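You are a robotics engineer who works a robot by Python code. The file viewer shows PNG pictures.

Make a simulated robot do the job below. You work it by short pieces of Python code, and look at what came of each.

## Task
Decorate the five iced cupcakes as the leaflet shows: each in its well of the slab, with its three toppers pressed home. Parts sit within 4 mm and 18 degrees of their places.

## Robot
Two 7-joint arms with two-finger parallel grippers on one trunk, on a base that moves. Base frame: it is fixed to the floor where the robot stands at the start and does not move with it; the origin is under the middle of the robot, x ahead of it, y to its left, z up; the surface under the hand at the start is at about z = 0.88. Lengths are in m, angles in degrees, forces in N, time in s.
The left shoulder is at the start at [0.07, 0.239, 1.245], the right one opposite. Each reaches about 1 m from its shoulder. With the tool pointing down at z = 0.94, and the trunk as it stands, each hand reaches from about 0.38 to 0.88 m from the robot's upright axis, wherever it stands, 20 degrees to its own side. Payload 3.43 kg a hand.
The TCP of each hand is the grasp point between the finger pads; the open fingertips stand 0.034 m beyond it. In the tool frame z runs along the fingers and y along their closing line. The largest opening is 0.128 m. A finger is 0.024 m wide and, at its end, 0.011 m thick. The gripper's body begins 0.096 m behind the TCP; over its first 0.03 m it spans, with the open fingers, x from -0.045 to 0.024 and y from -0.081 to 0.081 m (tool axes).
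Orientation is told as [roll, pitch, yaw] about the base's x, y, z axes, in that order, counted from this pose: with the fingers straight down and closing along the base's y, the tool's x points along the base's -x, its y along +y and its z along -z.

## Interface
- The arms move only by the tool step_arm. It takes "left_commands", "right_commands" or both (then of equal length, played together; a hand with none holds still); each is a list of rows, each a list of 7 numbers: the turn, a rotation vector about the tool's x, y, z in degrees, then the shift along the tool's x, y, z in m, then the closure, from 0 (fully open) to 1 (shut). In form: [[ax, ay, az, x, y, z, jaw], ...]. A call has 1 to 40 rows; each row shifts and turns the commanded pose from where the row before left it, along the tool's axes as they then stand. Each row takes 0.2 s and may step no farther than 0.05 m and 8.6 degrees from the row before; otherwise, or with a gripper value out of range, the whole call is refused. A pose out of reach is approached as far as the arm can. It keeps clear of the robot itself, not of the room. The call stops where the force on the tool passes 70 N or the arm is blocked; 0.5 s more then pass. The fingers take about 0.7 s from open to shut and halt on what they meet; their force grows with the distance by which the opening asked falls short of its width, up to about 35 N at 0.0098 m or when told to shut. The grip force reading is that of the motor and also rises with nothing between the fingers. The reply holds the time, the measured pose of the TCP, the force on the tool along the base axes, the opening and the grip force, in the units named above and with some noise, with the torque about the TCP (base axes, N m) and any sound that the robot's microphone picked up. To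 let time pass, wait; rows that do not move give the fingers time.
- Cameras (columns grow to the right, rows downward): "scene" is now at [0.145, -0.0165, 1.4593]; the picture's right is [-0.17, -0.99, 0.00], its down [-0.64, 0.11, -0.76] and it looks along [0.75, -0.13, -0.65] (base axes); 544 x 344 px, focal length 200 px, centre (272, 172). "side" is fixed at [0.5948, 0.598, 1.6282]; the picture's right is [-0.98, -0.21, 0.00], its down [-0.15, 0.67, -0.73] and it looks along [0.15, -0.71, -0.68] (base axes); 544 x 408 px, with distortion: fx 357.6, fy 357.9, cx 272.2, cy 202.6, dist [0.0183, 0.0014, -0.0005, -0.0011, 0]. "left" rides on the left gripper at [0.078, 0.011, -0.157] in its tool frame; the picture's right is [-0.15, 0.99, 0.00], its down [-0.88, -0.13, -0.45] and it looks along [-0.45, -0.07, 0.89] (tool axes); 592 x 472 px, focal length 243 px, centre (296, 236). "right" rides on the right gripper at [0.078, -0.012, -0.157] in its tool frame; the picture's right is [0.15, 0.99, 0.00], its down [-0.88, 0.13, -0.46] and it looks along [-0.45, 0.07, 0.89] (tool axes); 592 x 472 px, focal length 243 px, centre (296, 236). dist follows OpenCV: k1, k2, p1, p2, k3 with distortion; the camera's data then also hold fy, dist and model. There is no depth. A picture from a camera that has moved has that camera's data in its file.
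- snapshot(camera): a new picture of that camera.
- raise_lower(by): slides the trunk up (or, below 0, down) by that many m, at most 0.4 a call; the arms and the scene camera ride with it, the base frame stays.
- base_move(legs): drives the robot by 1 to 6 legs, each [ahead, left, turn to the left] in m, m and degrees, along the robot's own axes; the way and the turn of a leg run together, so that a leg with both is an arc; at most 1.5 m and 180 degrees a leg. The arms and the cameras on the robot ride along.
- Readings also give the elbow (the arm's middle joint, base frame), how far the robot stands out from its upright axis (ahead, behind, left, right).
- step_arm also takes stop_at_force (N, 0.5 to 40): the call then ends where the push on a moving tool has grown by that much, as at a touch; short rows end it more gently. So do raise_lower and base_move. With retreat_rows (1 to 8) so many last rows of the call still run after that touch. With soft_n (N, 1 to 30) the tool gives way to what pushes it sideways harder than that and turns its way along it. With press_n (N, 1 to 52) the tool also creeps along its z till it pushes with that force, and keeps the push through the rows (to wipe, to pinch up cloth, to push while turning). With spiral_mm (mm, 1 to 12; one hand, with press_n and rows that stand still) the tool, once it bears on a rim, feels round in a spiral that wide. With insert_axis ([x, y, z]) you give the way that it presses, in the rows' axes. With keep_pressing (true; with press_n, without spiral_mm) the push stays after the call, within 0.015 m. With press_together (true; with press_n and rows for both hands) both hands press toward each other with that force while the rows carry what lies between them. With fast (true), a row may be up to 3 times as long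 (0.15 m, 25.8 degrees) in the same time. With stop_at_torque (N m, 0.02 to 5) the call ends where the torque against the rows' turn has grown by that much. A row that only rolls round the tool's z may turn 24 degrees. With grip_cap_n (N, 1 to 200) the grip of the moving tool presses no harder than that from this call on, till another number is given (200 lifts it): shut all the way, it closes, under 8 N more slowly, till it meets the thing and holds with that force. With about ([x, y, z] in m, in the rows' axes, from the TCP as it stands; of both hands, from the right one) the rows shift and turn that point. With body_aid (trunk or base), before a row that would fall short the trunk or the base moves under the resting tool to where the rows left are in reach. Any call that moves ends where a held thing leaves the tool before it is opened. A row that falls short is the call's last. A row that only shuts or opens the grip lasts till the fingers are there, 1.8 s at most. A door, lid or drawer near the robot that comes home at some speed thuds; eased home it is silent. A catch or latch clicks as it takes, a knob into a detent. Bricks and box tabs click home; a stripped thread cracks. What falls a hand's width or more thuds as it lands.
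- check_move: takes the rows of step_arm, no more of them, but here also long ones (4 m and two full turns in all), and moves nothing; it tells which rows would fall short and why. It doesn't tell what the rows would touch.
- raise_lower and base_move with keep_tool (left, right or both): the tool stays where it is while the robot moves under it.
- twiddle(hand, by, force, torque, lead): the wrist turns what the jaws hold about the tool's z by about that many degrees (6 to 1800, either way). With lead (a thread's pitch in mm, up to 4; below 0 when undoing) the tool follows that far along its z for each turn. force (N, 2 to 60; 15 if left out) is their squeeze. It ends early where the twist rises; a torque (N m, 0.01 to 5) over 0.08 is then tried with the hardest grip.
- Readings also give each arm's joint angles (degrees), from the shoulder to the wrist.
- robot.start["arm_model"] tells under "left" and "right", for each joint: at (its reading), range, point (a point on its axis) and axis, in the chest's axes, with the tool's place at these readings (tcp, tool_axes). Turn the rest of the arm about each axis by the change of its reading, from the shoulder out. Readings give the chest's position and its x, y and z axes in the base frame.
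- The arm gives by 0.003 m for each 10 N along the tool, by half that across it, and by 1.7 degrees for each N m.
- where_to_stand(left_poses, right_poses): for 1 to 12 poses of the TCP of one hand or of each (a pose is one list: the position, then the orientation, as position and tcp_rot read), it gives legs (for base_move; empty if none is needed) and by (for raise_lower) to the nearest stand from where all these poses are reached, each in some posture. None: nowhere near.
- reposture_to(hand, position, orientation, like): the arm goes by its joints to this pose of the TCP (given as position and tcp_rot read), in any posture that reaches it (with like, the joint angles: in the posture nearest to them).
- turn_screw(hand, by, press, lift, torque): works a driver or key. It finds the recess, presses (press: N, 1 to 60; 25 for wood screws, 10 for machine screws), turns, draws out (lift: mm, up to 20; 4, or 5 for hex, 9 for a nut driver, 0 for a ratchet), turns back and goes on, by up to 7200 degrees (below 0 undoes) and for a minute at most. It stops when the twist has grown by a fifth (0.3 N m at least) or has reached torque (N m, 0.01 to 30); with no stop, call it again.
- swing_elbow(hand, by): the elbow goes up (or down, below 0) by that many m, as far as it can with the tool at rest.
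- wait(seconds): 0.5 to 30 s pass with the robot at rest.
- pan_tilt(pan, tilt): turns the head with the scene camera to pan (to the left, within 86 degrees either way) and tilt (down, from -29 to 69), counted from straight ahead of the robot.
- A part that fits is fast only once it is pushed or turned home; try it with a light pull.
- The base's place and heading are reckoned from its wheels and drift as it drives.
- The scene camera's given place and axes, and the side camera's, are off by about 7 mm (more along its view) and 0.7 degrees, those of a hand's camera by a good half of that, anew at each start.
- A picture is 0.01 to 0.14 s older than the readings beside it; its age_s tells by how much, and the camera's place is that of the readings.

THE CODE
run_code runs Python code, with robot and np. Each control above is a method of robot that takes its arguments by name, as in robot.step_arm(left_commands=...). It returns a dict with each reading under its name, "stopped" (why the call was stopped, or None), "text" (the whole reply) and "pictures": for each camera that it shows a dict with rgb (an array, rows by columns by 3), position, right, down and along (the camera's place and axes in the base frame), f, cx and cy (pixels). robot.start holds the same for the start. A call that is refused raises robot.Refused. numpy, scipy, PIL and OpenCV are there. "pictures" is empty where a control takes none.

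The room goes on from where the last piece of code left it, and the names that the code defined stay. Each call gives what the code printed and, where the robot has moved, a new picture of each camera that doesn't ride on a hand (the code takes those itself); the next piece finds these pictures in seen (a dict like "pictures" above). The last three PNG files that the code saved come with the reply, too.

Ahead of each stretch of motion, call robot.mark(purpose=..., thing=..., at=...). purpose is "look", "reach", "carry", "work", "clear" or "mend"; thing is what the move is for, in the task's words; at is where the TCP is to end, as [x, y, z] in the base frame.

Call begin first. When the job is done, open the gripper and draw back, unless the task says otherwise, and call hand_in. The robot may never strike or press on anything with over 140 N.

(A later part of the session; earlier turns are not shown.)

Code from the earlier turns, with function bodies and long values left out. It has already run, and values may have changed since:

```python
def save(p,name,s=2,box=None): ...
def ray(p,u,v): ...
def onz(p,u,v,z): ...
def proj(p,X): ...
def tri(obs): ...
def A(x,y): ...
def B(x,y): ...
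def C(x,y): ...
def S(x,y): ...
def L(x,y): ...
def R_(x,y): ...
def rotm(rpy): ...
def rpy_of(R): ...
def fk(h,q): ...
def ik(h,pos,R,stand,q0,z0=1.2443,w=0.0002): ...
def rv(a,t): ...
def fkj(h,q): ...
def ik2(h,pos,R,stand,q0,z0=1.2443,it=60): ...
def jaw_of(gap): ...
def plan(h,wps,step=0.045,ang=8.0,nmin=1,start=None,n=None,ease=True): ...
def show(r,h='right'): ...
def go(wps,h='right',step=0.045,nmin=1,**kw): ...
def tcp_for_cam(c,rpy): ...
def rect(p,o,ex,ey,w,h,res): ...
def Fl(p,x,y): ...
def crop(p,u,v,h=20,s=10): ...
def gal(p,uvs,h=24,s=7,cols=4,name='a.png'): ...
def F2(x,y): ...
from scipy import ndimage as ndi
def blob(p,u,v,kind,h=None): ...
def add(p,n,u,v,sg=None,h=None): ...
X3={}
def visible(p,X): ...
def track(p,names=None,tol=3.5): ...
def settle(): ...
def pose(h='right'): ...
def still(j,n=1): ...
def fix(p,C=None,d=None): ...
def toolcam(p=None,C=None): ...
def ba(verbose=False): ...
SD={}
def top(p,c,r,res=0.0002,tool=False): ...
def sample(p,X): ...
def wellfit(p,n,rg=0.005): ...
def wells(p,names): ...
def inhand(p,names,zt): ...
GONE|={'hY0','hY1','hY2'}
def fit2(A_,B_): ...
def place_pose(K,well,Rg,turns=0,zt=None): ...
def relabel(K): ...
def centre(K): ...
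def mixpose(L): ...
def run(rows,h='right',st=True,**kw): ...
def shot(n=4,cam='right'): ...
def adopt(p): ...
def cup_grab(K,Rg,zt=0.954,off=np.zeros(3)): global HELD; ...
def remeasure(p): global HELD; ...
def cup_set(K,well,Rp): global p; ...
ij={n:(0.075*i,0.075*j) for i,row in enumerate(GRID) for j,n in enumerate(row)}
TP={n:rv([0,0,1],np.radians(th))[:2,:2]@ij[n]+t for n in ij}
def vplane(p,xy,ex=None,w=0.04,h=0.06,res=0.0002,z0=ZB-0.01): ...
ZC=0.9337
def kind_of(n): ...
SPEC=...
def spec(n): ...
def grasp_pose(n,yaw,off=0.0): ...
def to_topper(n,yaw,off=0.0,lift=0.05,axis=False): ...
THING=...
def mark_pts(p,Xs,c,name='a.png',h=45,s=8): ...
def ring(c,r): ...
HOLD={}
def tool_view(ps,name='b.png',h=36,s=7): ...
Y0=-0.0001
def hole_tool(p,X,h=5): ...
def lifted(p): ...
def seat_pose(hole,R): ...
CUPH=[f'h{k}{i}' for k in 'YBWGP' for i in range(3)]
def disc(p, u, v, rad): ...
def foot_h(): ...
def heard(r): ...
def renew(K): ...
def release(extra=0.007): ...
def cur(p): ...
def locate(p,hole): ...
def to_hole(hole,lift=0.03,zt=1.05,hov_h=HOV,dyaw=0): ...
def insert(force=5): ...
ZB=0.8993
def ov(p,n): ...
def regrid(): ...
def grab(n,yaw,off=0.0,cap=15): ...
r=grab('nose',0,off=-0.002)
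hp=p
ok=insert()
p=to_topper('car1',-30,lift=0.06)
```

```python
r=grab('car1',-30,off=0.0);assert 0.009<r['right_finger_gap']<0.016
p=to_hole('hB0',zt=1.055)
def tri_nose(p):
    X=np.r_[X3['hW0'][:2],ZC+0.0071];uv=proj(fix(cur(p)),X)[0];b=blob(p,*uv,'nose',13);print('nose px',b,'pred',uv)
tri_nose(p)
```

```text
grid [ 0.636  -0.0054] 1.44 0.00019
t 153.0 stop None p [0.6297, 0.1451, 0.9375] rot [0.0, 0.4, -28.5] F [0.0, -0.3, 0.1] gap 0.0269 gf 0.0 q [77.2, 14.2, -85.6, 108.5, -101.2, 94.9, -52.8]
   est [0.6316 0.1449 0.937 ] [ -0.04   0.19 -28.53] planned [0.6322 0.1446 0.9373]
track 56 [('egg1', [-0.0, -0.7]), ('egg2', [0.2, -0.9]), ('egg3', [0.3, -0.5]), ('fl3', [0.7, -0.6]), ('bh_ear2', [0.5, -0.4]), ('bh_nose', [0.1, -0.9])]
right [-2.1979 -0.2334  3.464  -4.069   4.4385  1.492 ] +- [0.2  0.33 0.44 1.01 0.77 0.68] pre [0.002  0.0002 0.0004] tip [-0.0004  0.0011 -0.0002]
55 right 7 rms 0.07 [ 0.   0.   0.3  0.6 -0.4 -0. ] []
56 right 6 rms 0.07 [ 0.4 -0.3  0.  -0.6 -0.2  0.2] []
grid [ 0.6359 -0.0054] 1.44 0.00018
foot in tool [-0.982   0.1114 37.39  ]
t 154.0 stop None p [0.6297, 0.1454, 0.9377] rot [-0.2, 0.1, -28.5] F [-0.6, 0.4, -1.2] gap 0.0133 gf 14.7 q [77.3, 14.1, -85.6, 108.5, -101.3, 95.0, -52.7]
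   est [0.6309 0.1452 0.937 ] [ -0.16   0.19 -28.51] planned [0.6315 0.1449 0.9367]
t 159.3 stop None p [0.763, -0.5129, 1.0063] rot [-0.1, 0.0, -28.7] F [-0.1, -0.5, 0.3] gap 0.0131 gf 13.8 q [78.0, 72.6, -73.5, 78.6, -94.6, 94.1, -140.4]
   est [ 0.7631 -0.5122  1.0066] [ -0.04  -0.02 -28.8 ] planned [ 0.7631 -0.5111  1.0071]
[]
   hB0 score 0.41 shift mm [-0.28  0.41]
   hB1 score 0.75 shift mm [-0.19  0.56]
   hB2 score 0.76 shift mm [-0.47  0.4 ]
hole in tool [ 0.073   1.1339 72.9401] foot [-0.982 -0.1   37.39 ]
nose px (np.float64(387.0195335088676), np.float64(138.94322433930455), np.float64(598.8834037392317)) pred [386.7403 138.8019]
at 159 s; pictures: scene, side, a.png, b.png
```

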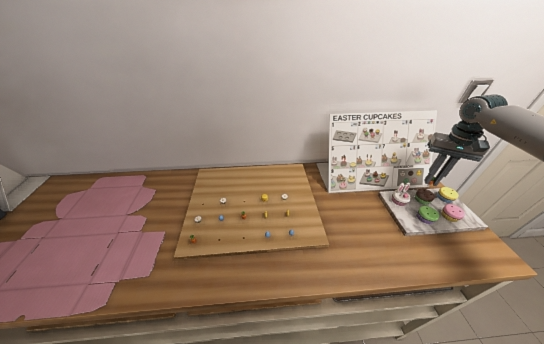

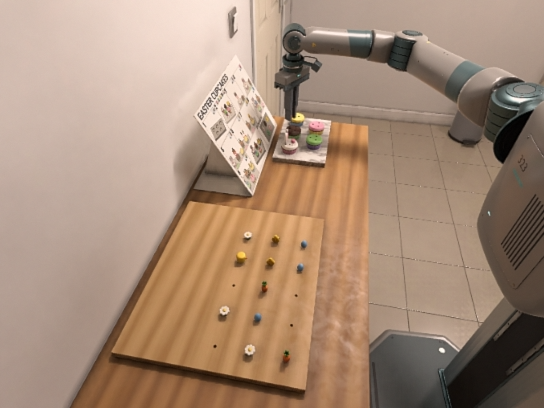

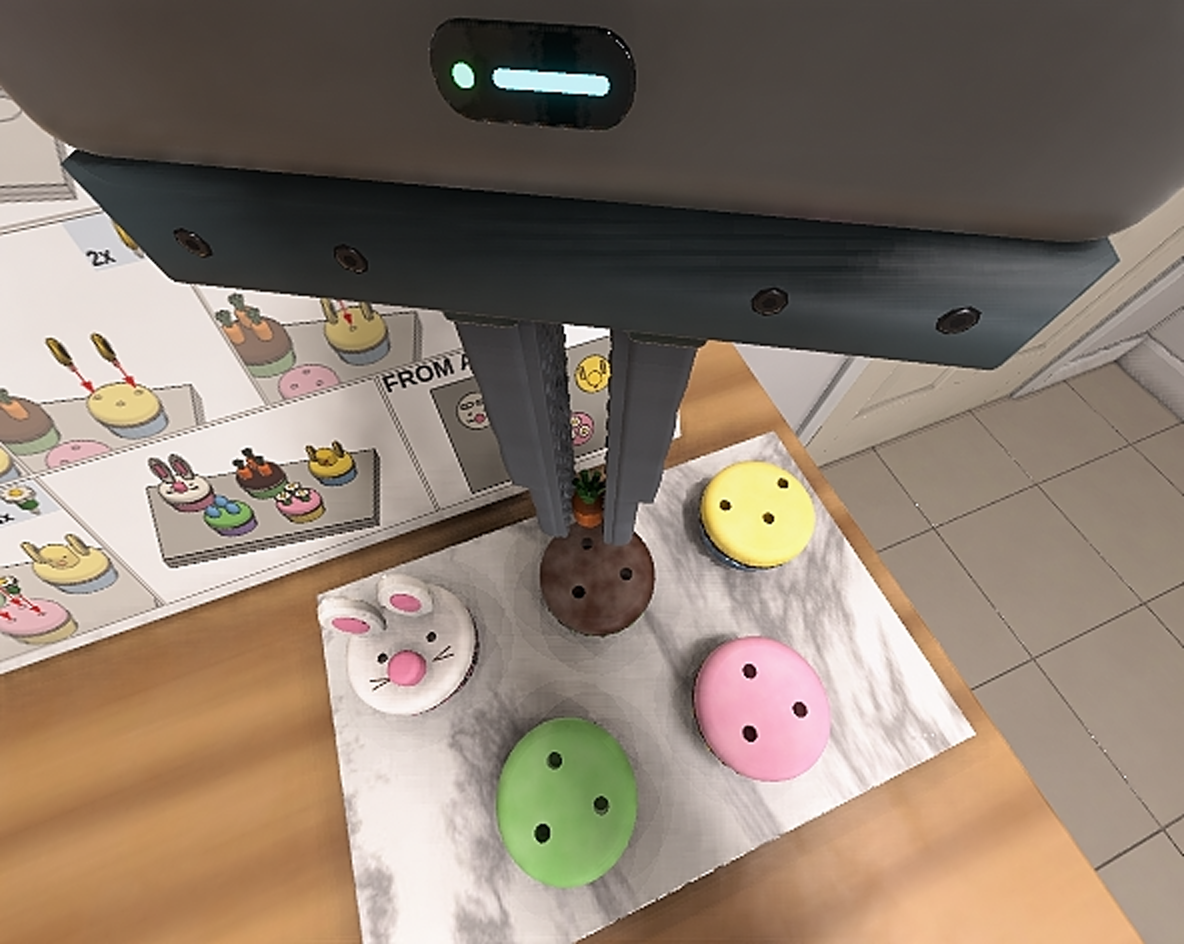

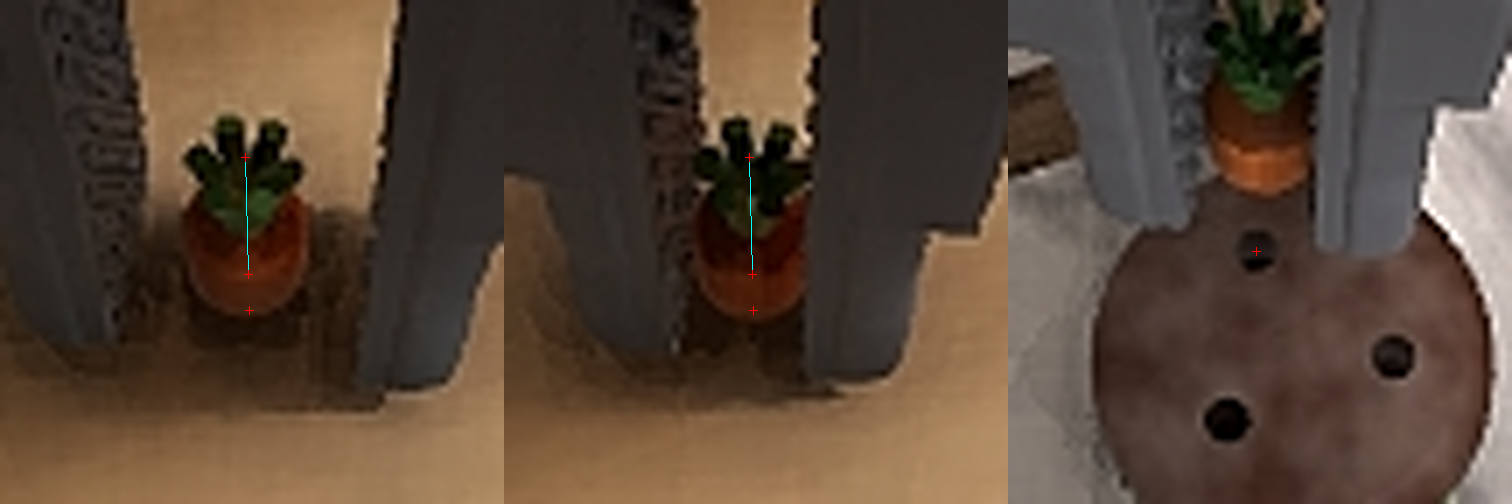

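```python
def disc(p,u,v,rad):
    g=p['rgb'].astype(float).mean(2);th=np.radians(np.arange(0,360,10));d=np.arange(-3,3.01,0.1);DU,DV=np.meshgrid(d,d)
    f=lambda r:ndi.map_coordinates(g,[v+DV[...,None]-0.5+r*np.sin(th),u+DU[...,None]-0.5+r*np.cos(th)],order=1)
    a,b=f(rad+0.6),f(rad-0.6);s=np.tanh((a-b)/(0.45*a+3)).mean(-1);k=np.unravel_index(s.argmax(),s.shape)
    return s[k],u+DU[k],v+DV[k]
def insert(force=5):
    R=HOLD['Rp'];s=HOLD['X']-R@HOLD['foot'];robot.mark(purpose='work',thing=THING[HOLD['n'].rstrip('123')],at=list(s))
    rows=plan('right',[(s+[0,0,0.019],R,None)],n=2,ease=False)
    rows+=[[0,0,0,0,0,d,1.0] for d in (.0045,.0045,.004,.004,.0025,.002,.0015,.001)]
    r=run(rows,stop_at_force=force);print('foot height',round(foot_h()*1e3,1),heard(r))
    p=shot(4);HOLD['in']=p;tool_view([HOLD['hover'],p],'c.png');return any('snap' in x for x in heard(r)) and abs(foot_h())<0.003
hp=p;HOLD['X']=locate(p,'hB0')
ok=insert();print(ok);assert ok
track(hp,[n for n in CUPH if n[1] in 'YGP'],tol=4)
release()
p=to_topper('car2',-30,off=-0.002,lift=0.05)
r=grab('car2',-30,off=-0.002);assert 0.009<r['right_finger_gap']<0.016
p=to_hole('hB1',zt=1.055)
```

```text
hB0 score 0.73 shift mm [-0.28  0.41]
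   hB1 score 0.94 shift mm [-0.19  0.56]
   hB2 score 0.9 shift mm [-0.47  0.4 ]
t 161.9 stop stopped in row 9 (right hand): the force on the tool changed by as much as was asked; the commanded pose now lies on the row's line, as far along as the tool got p [0.7635, -0.509, 0.9714] rot [-0.1, 0.0, -28.7] F [-0.2, 0.1, 0.7] gap 0.0131 gf 14.0 q [74.6, 72.3, -74.2, 78.5, -94.8, 90.1, -140.2]
   est [ 0.7638 -0.5094  0.9719] [ -0.12   0.05 -28.76] planned [ 0.7628 -0.5107  0.9661]
foot height 0.8 ['heard: snap']
True
track 58 [('hY0', [-0.6, 0.0]), ('hY1', [-0.7, 0.0]), ('hY2', [-1.0, 0.1]), ('hG0', [-1.2, -0.7]), ('hG1', [-1.0, -0.9]), ('hG2', [-1.1, -0.6]), ('hP0', [-0.7, -0.4]), ('hP1', [-1.0, -0.5]), ('hP2', [-1.1, -0.2])]
t 162.5 stop None p [0.7635, -0.5089, 0.9713] rot [-0.1, 0.1, -28.7] F [-0.3, -0.4, 0.4] gap 0.0213 gf 0.1 q [74.6, 72.2, -74.2, 78.5, -94.9, 90.1, -140.2]
[]
t 167.7 stop None p [0.7066, 0.1462, 0.9806] rot [0.3, -0.4, -28.7] F [0.6, -0.3, -0.7] gap 0.0262 gf 0.0 q [81.0, 13.7, -82.7, 96.8, -98.7, 95.9, -63.8]
   est [0.7059 0.1467 0.979 ] [  0.11  -0.17 -28.64] planned [0.7054 0.1475 0.9773]
track 60 [('egg1', [-0.9, 0.8]), ('egg2', [-0.7, 0.7]), ('egg3', [-0.7, 0.6]), ('fl2', [-0.5, 0.8]), ('fl3', [-0.5, 0.6]), ('bh_ear2', [-1.3, -0.5]), ('bh_nose', [-0.1, 1.3]), ('bh_car1', [-0.8, 0.8])]
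right [-2.1674 -0.2394  3.4914 -4.1868  4.3886  1.5613] +- [0.2  0.33 0.44 0.99 0.76 0.67] pre [0.002  0.0002 0.0004] tip [-0.0004  0.0011 -0.0002]
58 right 9 rms 0.09 [ 0.4  0.3 -0.1  0.7 -0.7 -1.6] []
60 right 7 rms 0.11 [-0.2  0.6 -0.3  1.   0.5 -0.3] []
grid [ 0.636  -0.0055] 1.44 0.00025
t 168.8 stop None p [0.7059, 0.147, 0.9372] rot [0.0, 0.2, -28.7] F [0.3, -0.5, 0.5] gap 0.0262 gf 0.1 q [77.7, 13.5, -84.9, 95.3, -101.7, 93.0, -64.9]
   est [0.7058 0.1471 0.9371] [ -0.01   0.07 -28.63] planned [0.7055 0.1474 0.9373]
track 61 [('egg1', [-0.9, 0.9]), ('egg2', [-0.7, 0.7]), ('egg3', [-0.8, 0.4]), ('fl2', [-0.4, 0.8]), ('fl3', [-0.4, 0.4]), ('bh_ear2', [-0.8, 0.1]), ('bh_nose', [-0.4, 0.2]), ('bh_car1', [-1.0, 0.9])]
right [-2.1318 -0.2577  3.4988 -4.2662  4.2984  1.5308] +- [0.2  0.33 0.44 0.98 0.76 0.67] pre [0.002  0.0002 0.0004] tip [-0.0004  0.0011 -0.0002]
60 right 8 rms 0.09 [-0.2  0.5 -0.3  1.   0.6 -0. ] []
61 right 8 rms 0.11 [-0.1  0.5 -0.3  0.6 -0.1 -0.8] []
grid [ 0.636  -0.0056] 1.45 0.00034
foot in tool [-1.6717 -0.2671 37.2516]
t 169.7 stop None p [0.7057, 0.1472, 0.9371] rot [-0.2, 0.2, -28.7] F [0.2, -0.2, 0.0] gap 0.0136 gf 8.7 q [77.7, 13.4, -84.9, 95.2, -101.6, 93.1, -64.9]
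   est [0.7059 0.1473 0.9366] [ -0.12   0.17 -28.74] planned [0.7059 0.1473 0.9366]
t 175.1 stop None p [0.7442, -0.4976, 1.0049] rot [0.2, 0.3, -28.7] F [-0.3, 0.3, -0.7] gap 0.0129 gf 15.5 q [78.1, 75.1, -75.4, 84.5, -93.1, 92.8, -136.9]
   est [ 0.7431 -0.4987  1.0055] [  0.05   0.13 -28.91] planned [ 0.7418 -0.4992  1.007 ]
[]
   hB1 score 0.9 shift mm [0.23 0.33]
   hB2 score 0.54 shift mm [ 0.03 -0.23]
hole in tool [-0.9192 -0.8632 71.7679] foot [-1.6717 -0.1    37.2516]
at 175 s; pictures: scene, side, c.png, a.png, b.png
```

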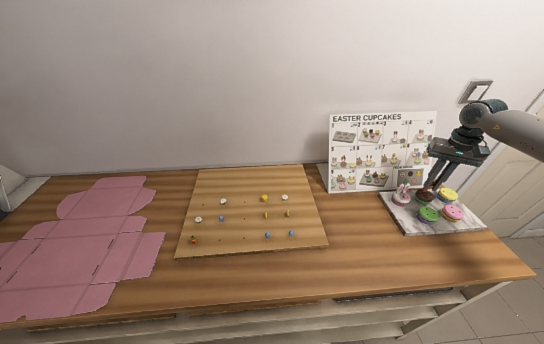

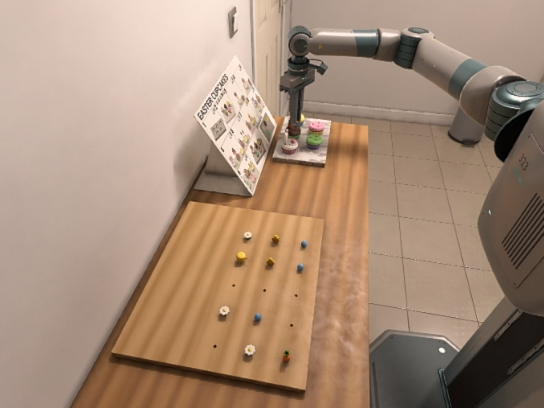

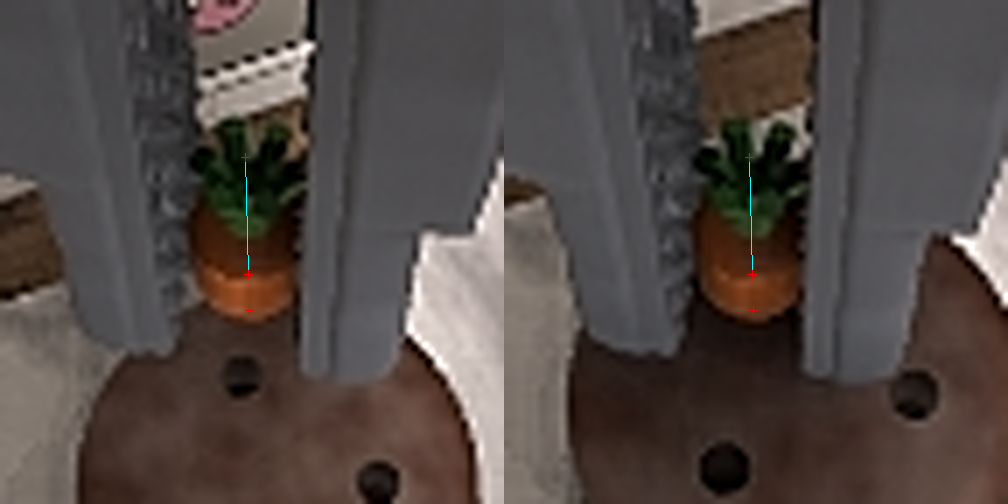

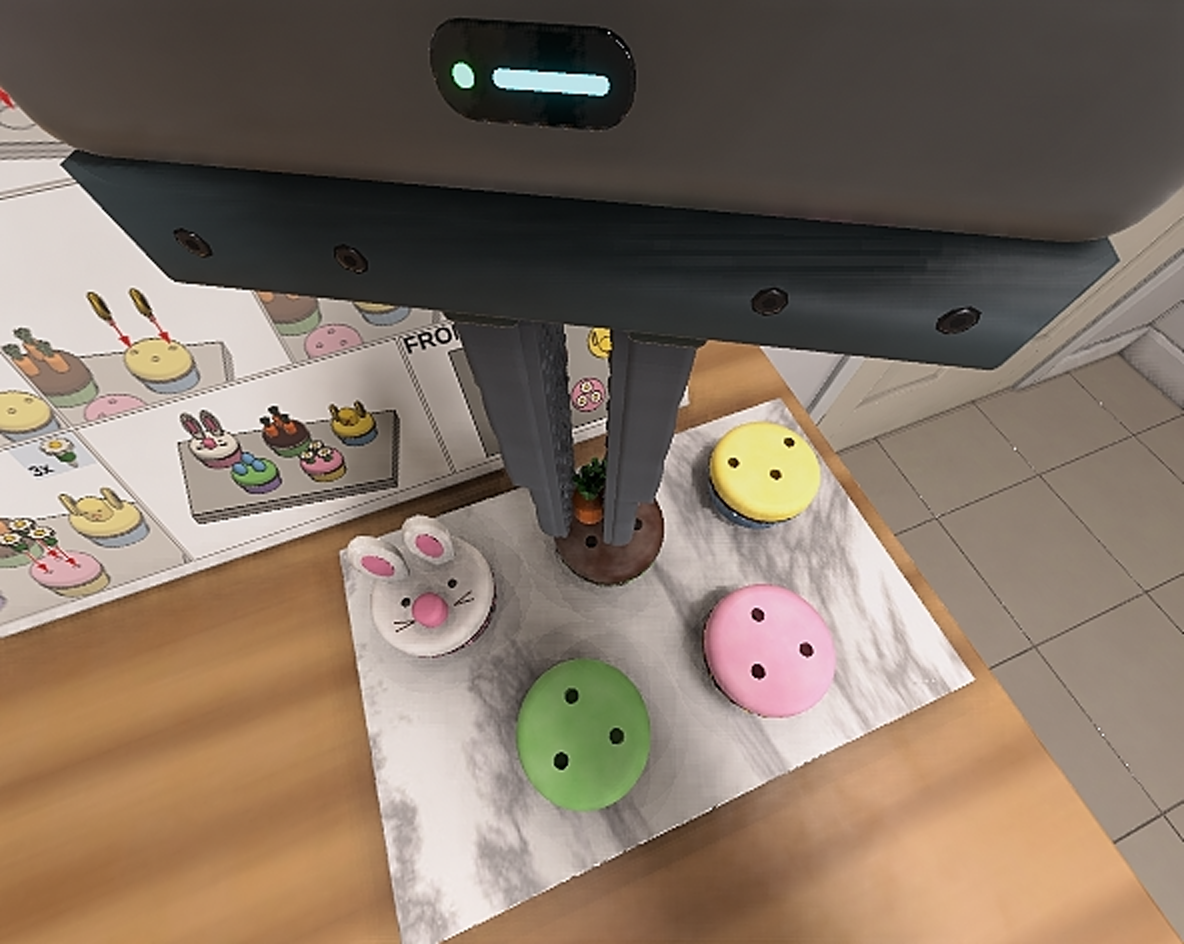

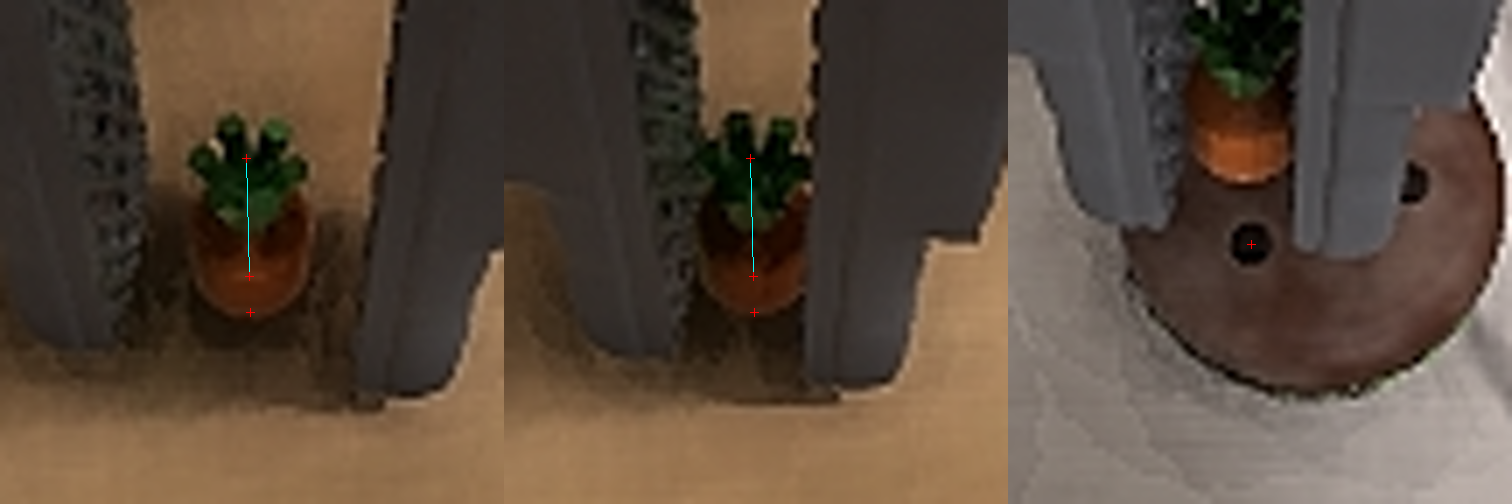

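```python
HOLD['foot'][0]-=0.0004
ok=insert();print(ok);assert ok
release()
p=to_topper('car3',-120,off=0.003,lift=0.05)
r=grab('car3',-120,off=0.003);assert 0.009<r['right_finger_gap']<0.016
p=to_hole('hB2',zt=1.06,hov_h=0.04)
```

```text
t 177.7 stop stopped in row 10 (right hand): the force on the tool changed by as much as was asked; the commanded pose now lies on the row's line, as far along as the tool got p [0.7424, -0.4981, 0.9718] rot [0.3, -0.1, -29.2] F [-0.4, -0.2, 0.3] gap 0.0129 gf 15.6 q [74.6, 75.3, -76.1, 84.9, -93.7, 88.3, -136.2]
   est [ 0.7424 -0.4976  0.9711] [  0.26  -0.07 -29.17] planned [ 0.7416 -0.4987  0.966 ]
foot height 0.2 ['heard: snap']
True
t 178.4 stop None p [0.7426, -0.498, 0.9719] rot [0.3, 0.0, -29.2] F [-0.1, -0.6, 0.5] gap 0.0213 gf 0.0 q [74.6, 75.1, -76.1, 84.7, -93.7, 88.4, -136.3]
[]
t 184.2 stop None p [0.6246, 0.2893, 0.9761] rot [0.1, -0.1, -118.2] F [-0.2, 0.1, -0.8] gap 0.0267 gf 0.0 q [82.3, -5.2, -86.3, 88.9, -98.0, 94.2, 37.2]
   est [0.626  0.2903 0.9769] [   0.03   -0.04 -118.41] planned [0.6271 0.2917 0.9773]
track 65 [('egg3', [0.7, 1.1]), ('fl2', [0.7, 1.2]), ('fl3', [0.5, 1.0]), ('bh_ear1', [0.7, 1.2]), ('bh_nose', [0.3, 2.6]), ('bh_car2', [0.3, 0.8])]
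right [-2.1574 -0.2449  3.4458 -4.2664  4.2386  1.4392] +- [0.19 0.32 0.43 0.96 0.74 0.66] pre [0.0021 0.0004 0.0003] tip [-0.0004  0.0011 -0.0002]
61 right 8 rms 0.11 [-0.1  0.5 -0.2  0.7 -0.  -0.7] []
65 right 5 rms 0.09 [-0.1  0.5 -0.4  1.9  1.3  0.9] []
grid [ 0.636  -0.0056] 1.46 0.00037
t 185.3 stop None p [0.6268, 0.2917, 0.9375] rot [-0.1, -0.1, -118.7] F [-0.4, -0.6, 0.0] gap 0.0267 gf 0.1 q [79.5, -5.4, -88.8, 87.2, -100.7, 91.6, 36.5]
   est [0.6272 0.2915 0.9371] [  -0.04   -0.06 -118.62] planned [0.627  0.2916 0.9373]
track 66 [('egg3', [-0.4, -0.9]), ('fl2', [-0.9, -0.9]), ('fl3', [-0.9, -0.8]), ('bh_ear1', [-0.6, -1.2]), ('bh_nose', [-1.5, -0.6])]
right [-2.1298 -0.2255  3.46   -4.1364  4.2256  1.4477] +- [0.19 0.32 0.43 0.95 0.74 0.65] pre [0.0021 0.0003 0.0004] tip [-0.0004  0.0011 -0.0002]
65 right 5 rms 0.1 [-0.1  0.5 -0.4  1.8  1.6  1.2] []
66 right 5 rms 0.11 [ 0.2 -0.2  0.4 -0.4 -1.7 -1.6] []
grid [ 0.636  -0.0056] 1.46 0.00037
foot in tool [ 3.1283 -0.8388 38.0035]
t 186.3 stop None p [0.6277, 0.2933, 0.9372] rot [0.1, -0.3, -118.8] F [0.0, 0.3, -0.3] gap 0.0132 gf 14.1 q [79.4, -5.6, -88.8, 86.8, -100.6, 91.7, 36.4]
   est [0.6278 0.2919 0.9371] [   0.02   -0.21 -118.81] planned [0.6276 0.2912 0.9373]
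t 192.4 stop None p [0.744, -0.5252, 1.01] rot [0.1, 0.0, -118.8] F [-0.2, 0.0, -0.8] gap 0.0134 gf 14.3 q [81.5, 75.6, -78.6, 80.7, -92.8, 92.6, -51.0]
   est [ 0.7433 -0.5262  1.0108] [   0.03   -0.05 -118.96] planned [ 0.7422 -0.5267  1.0117]
[]
   hB2 score 0.78 shift mm [-0.42  1.14]
hole in tool [ 3.0948 -1.7462 77.0936] foot [ 3.1283 -0.1    38.0035]
at 192 s; pictures: scene, side, c.png, a.png, b.png
```

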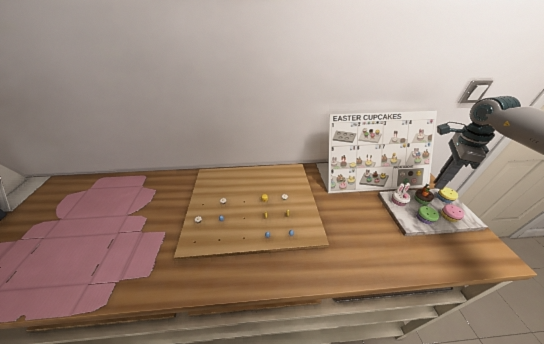

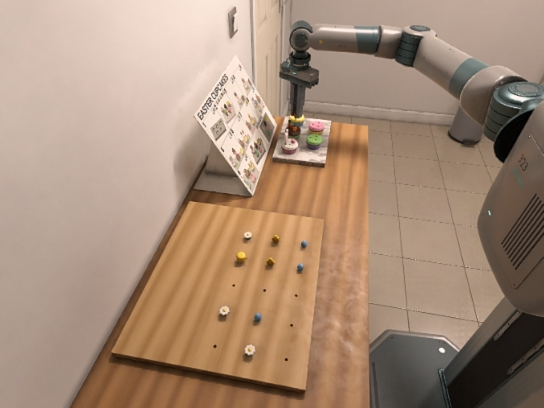

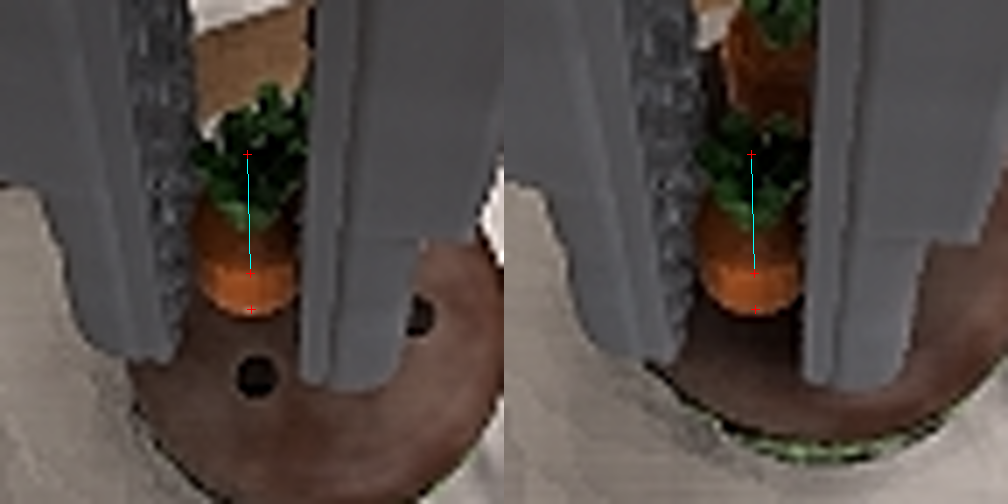

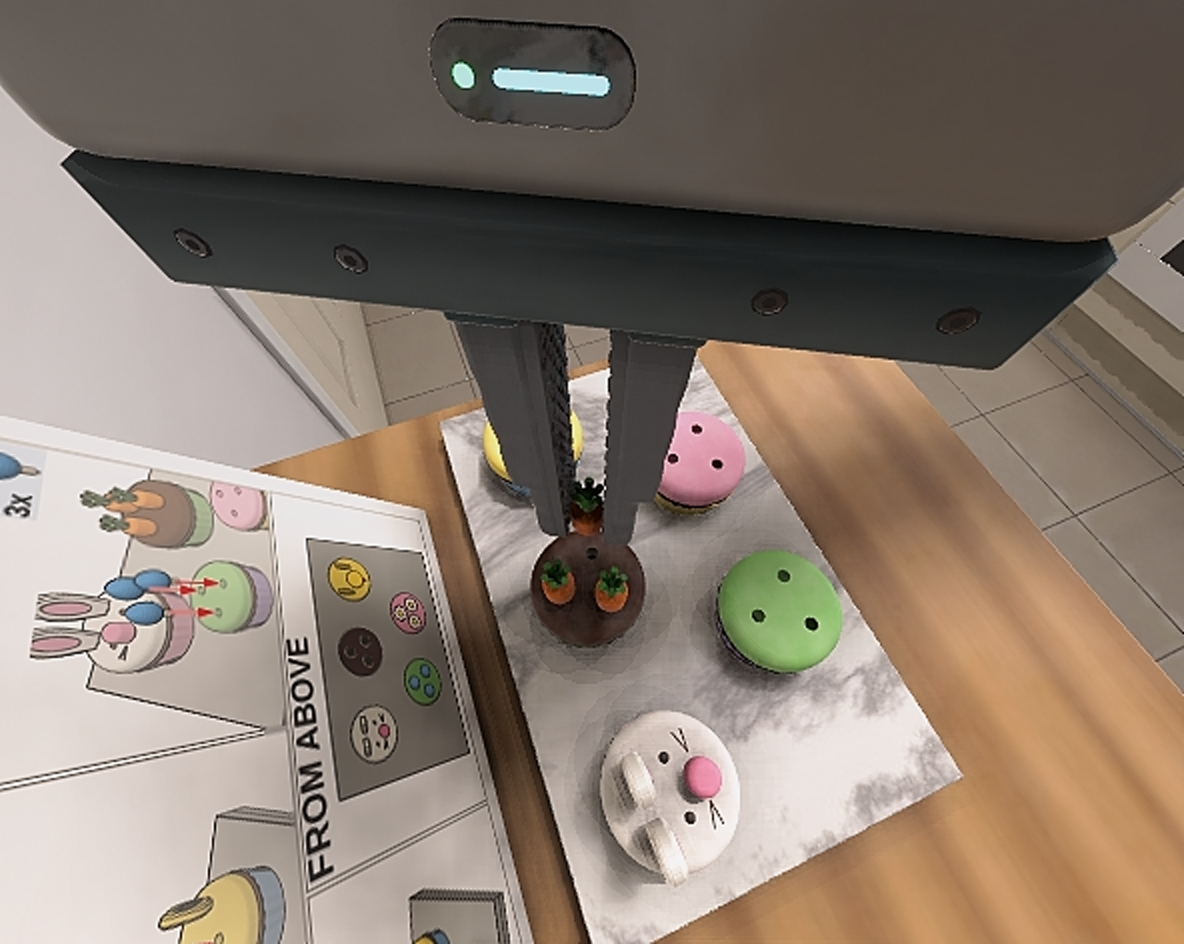

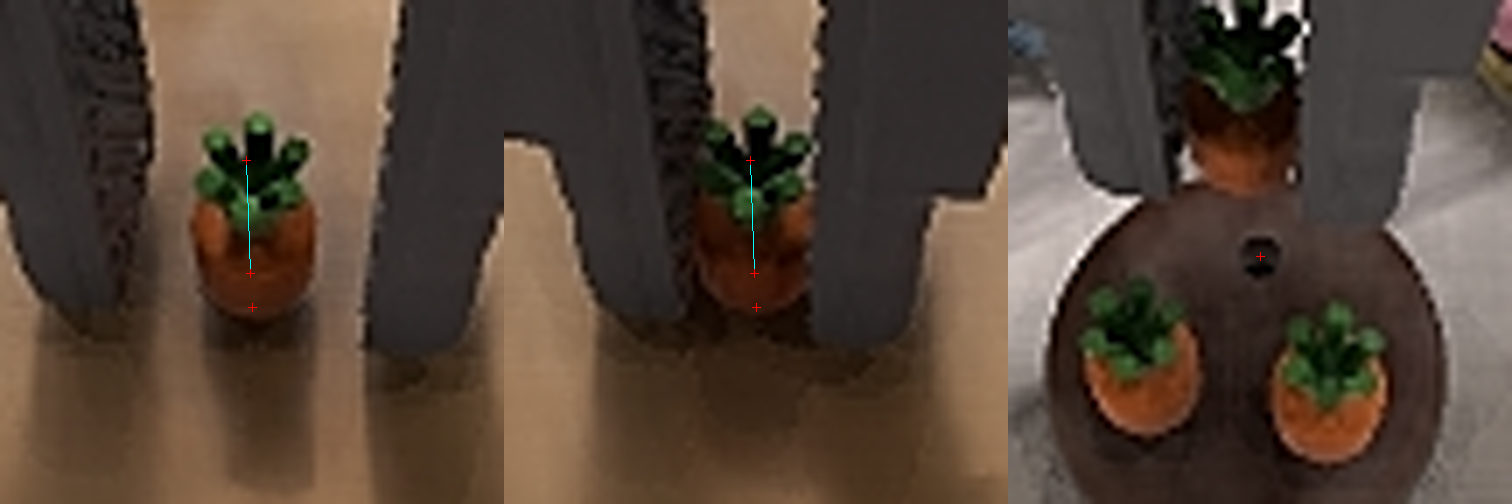

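```python
HOLD['foot'][0]-=0.0006
ok=insert();print(ok);assert ok
release()
p=to_topper('wing1',-180,lift=0.05);save(p['rgb'][::-1,::-1],'a.png',2);save(ov(p,'wing1'),'b.png',1)
```

```text
t 195.3 stop stopped in row 10 (right hand): the force on the tool changed by as much as was asked; the commanded pose now lies on the row's line, as far along as the tool got p [0.7438, -0.5256, 0.9725] rot [-0.2, 0.3, -119.3] F [0.9, 0.1, 1.6] gap 0.0134 gf 14.0 q [77.4, 75.6, -79.4, 80.6, -92.5, 87.8, -50.6]
   est [ 0.7432 -0.5255  0.9723] [  -0.16    0.25 -119.3 ] planned [ 0.7421 -0.525   0.9667]
foot height 0.6 ['heard: snap']
True
t 195.8 stop None p [0.7435, -0.5252, 0.9704] rot [-0.2, 0.2, -119.2] F [-0.5, -0.4, -0.3] gap 0.0214 gf 0.2 q [77.3, 75.6, -79.4, 80.5, -92.5, 87.6, -50.7]
[]
t 200.1 stop None p [0.7094, -0.0031, 0.9692] rot [0.2, 0.3, -178.2] F [-0.1, -0.8, 0.1] gap 0.0214 gf 0.0 q [79.4, 32.9, -81.4, 109.2, -97.9, 95.6, 78.9]
   est [ 0.7105 -0.0041  0.9698] [   0.11    0.13 -178.38] planned [ 0.711  -0.0038  0.9703]
track 70 [('egg2', [0.8, -0.6]), ('egg3', [0.7, -0.3]), ('fl1', [1.2, -0.9]), ('bh_ear1', [1.4, -0.6]), ('bh_ear2', [1.4, -0.8]), ('bh_car1', [2.2, -1.3]), ('bh_car2', [1.1, -0.7])]
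right [-2.1484 -0.2369  3.5166 -4.3688  4.1519  1.3388] +- [0.18 0.31 0.43 0.91 0.69 0.62] pre [0.002  0.0003 0.0003] tip [-0.0004  0.0011 -0.0003]
66 right 5 rms 0.11 [ 0.2 -0.2  0.4 -0.2 -1.7 -1.5] []
70 right 7 rms 0.13 [-0.3  0.4  0.1  0.6  1.  -0.6] []
at 200 s; pictures: scene, side, c.png, a.png, b.png
```

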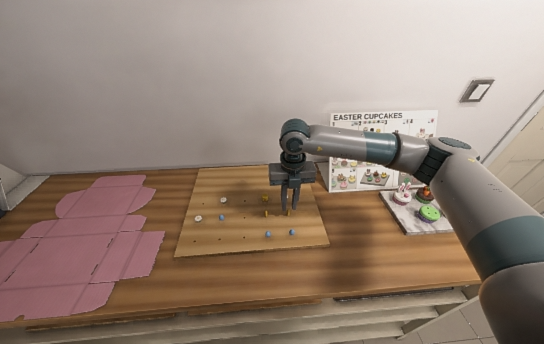

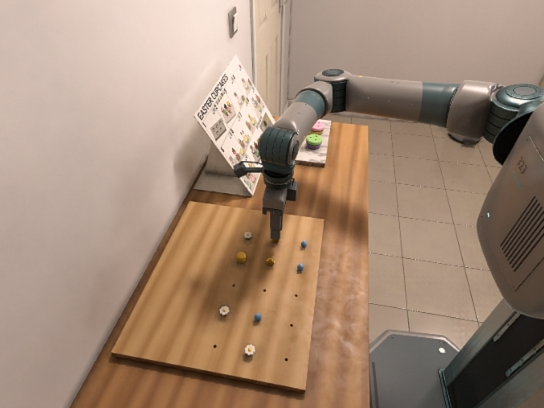

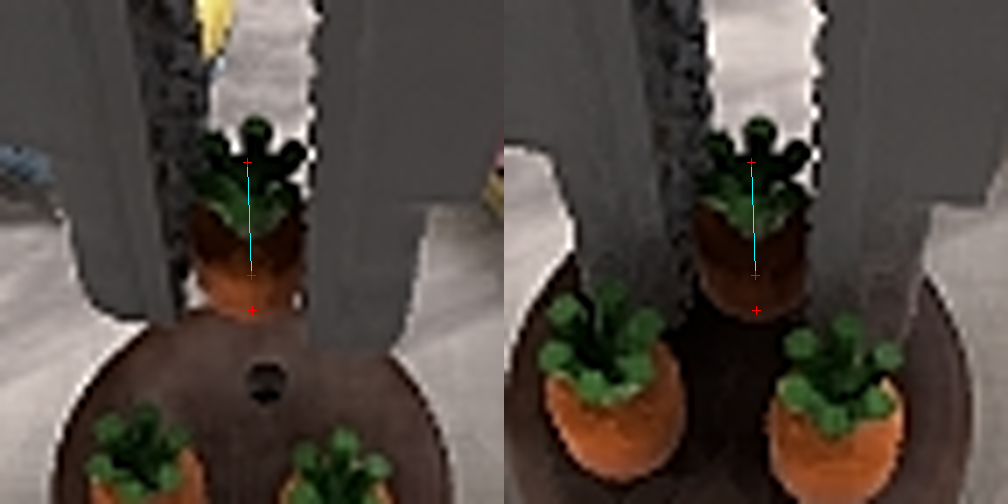

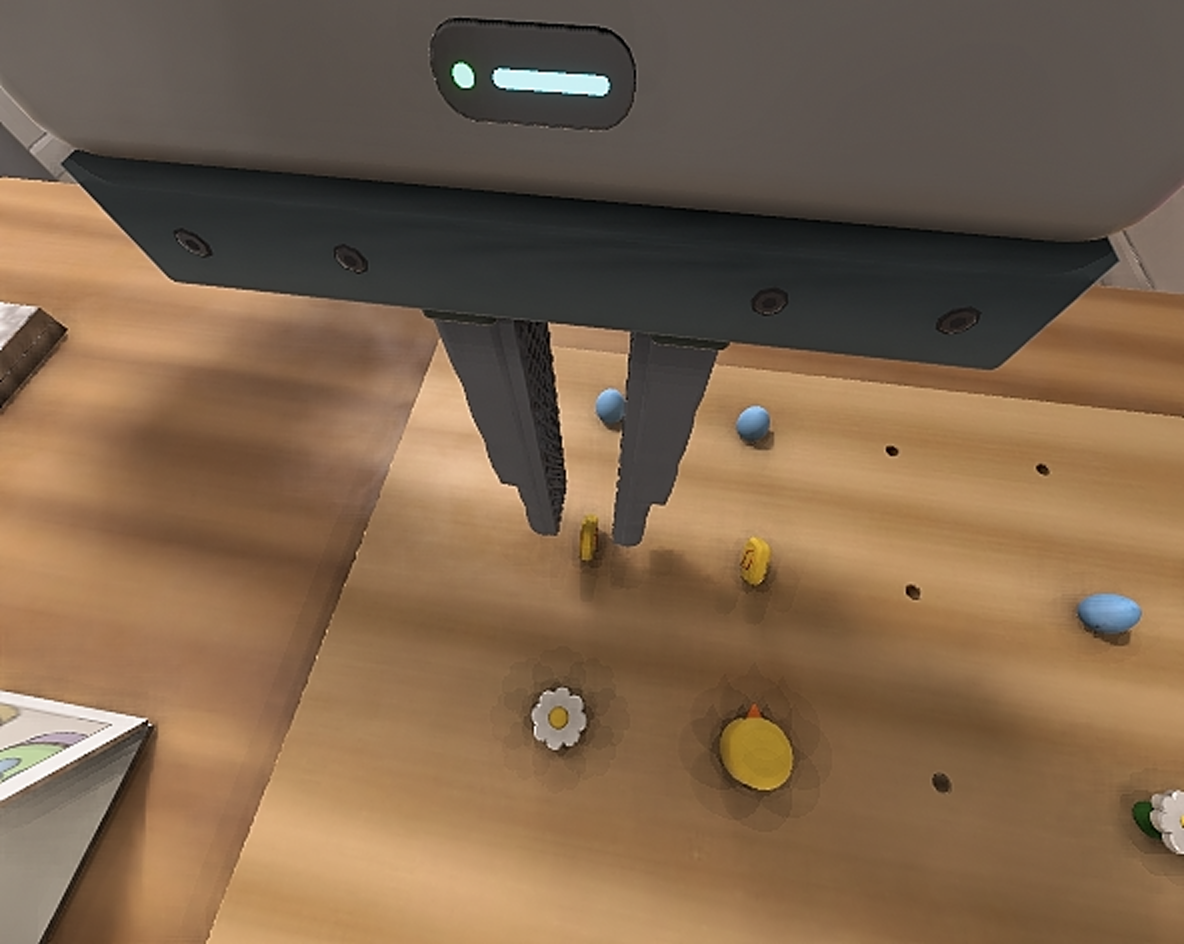

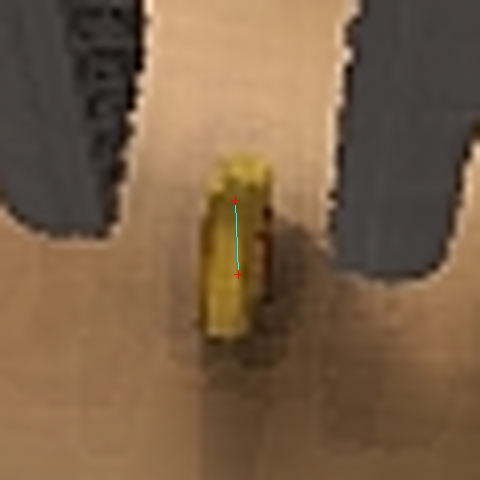

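```python
r=grab('wing1',-180);assert 0.003<r['right_finger_gap']<0.009
p=to_hole('hY1',zt=1.06,hov_h=0.038)
```

```text
grid [ 0.6361 -0.0057] 1.48 0.00021
t 201.1 stop None p [0.7115, -0.0037, 0.9364] rot [-0.2, 0.0, -178.9] F [-0.6, -0.1, 0.0] gap 0.0214 gf 0.1 q [76.6, 32.9, -82.7, 108.3, -100.8, 93.3, 78.5]
   est [ 0.711  -0.0035  0.9375] [  -0.09   -0.02 -178.71] planned [ 0.7111 -0.0039  0.9383]
track 71 [('fl1', [-0.9, -1.0]), ('bh_ear1', [-1.3, -1.5]), ('bh_ear2', [-1.7, -0.6]), ('bh_car1', [-1.3, -0.4]), ('bh_car2', [-1.3, -0.8])]
right [-2.1282 -0.1946  3.5879 -4.1995  4.3459  1.2751] +- [0.18 0.31 0.42 0.89 0.66 0.61] pre [0.0021 0.0003 0.0002] tip [-0.0004  0.001  -0.0003]
70 right 7 rms 0.14 [-0.2  0.5  0.1  0.9  1.1 -0.8] []
71 right 5 rms 0.08 [-0.3 -0.5 -0.1 -1.  -0.1  1.4] []
grid [ 0.6362 -0.0057] 1.49 0.00021
foot in tool [ 0.6654  0.1354 37.2715]
t 202.6 stop None p [0.7121, -0.0044, 0.9368] rot [0.2, -0.1, -178.8] F [0.4, 0.5, 0.2] gap 0.0051 gf 15.0 q [76.7, 32.8, -82.7, 108.1, -100.6, 93.6, 78.4]
   est [ 0.7109 -0.0039  0.9369] [   0.04   -0.1  -178.8 ] planned [ 0.7105 -0.0037  0.9366]
t 207.6 stop None p [0.7599, -0.6177, 1.0095] rot [-0.1, -0.1, -179.1] F [-1.2, -0.2, -0.2] gap 0.0053 gf 15.0 q [82.8, 72.3, -77.6, 59.9, -94.7, 93.7, -8.2]
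   est [ 0.759  -0.6177  1.0088] [  -0.04   -0.06 -179.13] planned [ 0.7587 -0.6179  1.009 ]
[]
   hY0 score 0.56 shift mm [-0.03  0.2 ]
   hY1 score 0.9 shift mm [-0.3  -0.05]
   hY2 score 0.92 shift mm [-0.33  0.16]
hole in tool [ 0.1426  0.108  75.1498] foot [ 0.6654 -0.1    37.2715]
at 208 s; pictures: scene, side, a.png, b.png
```

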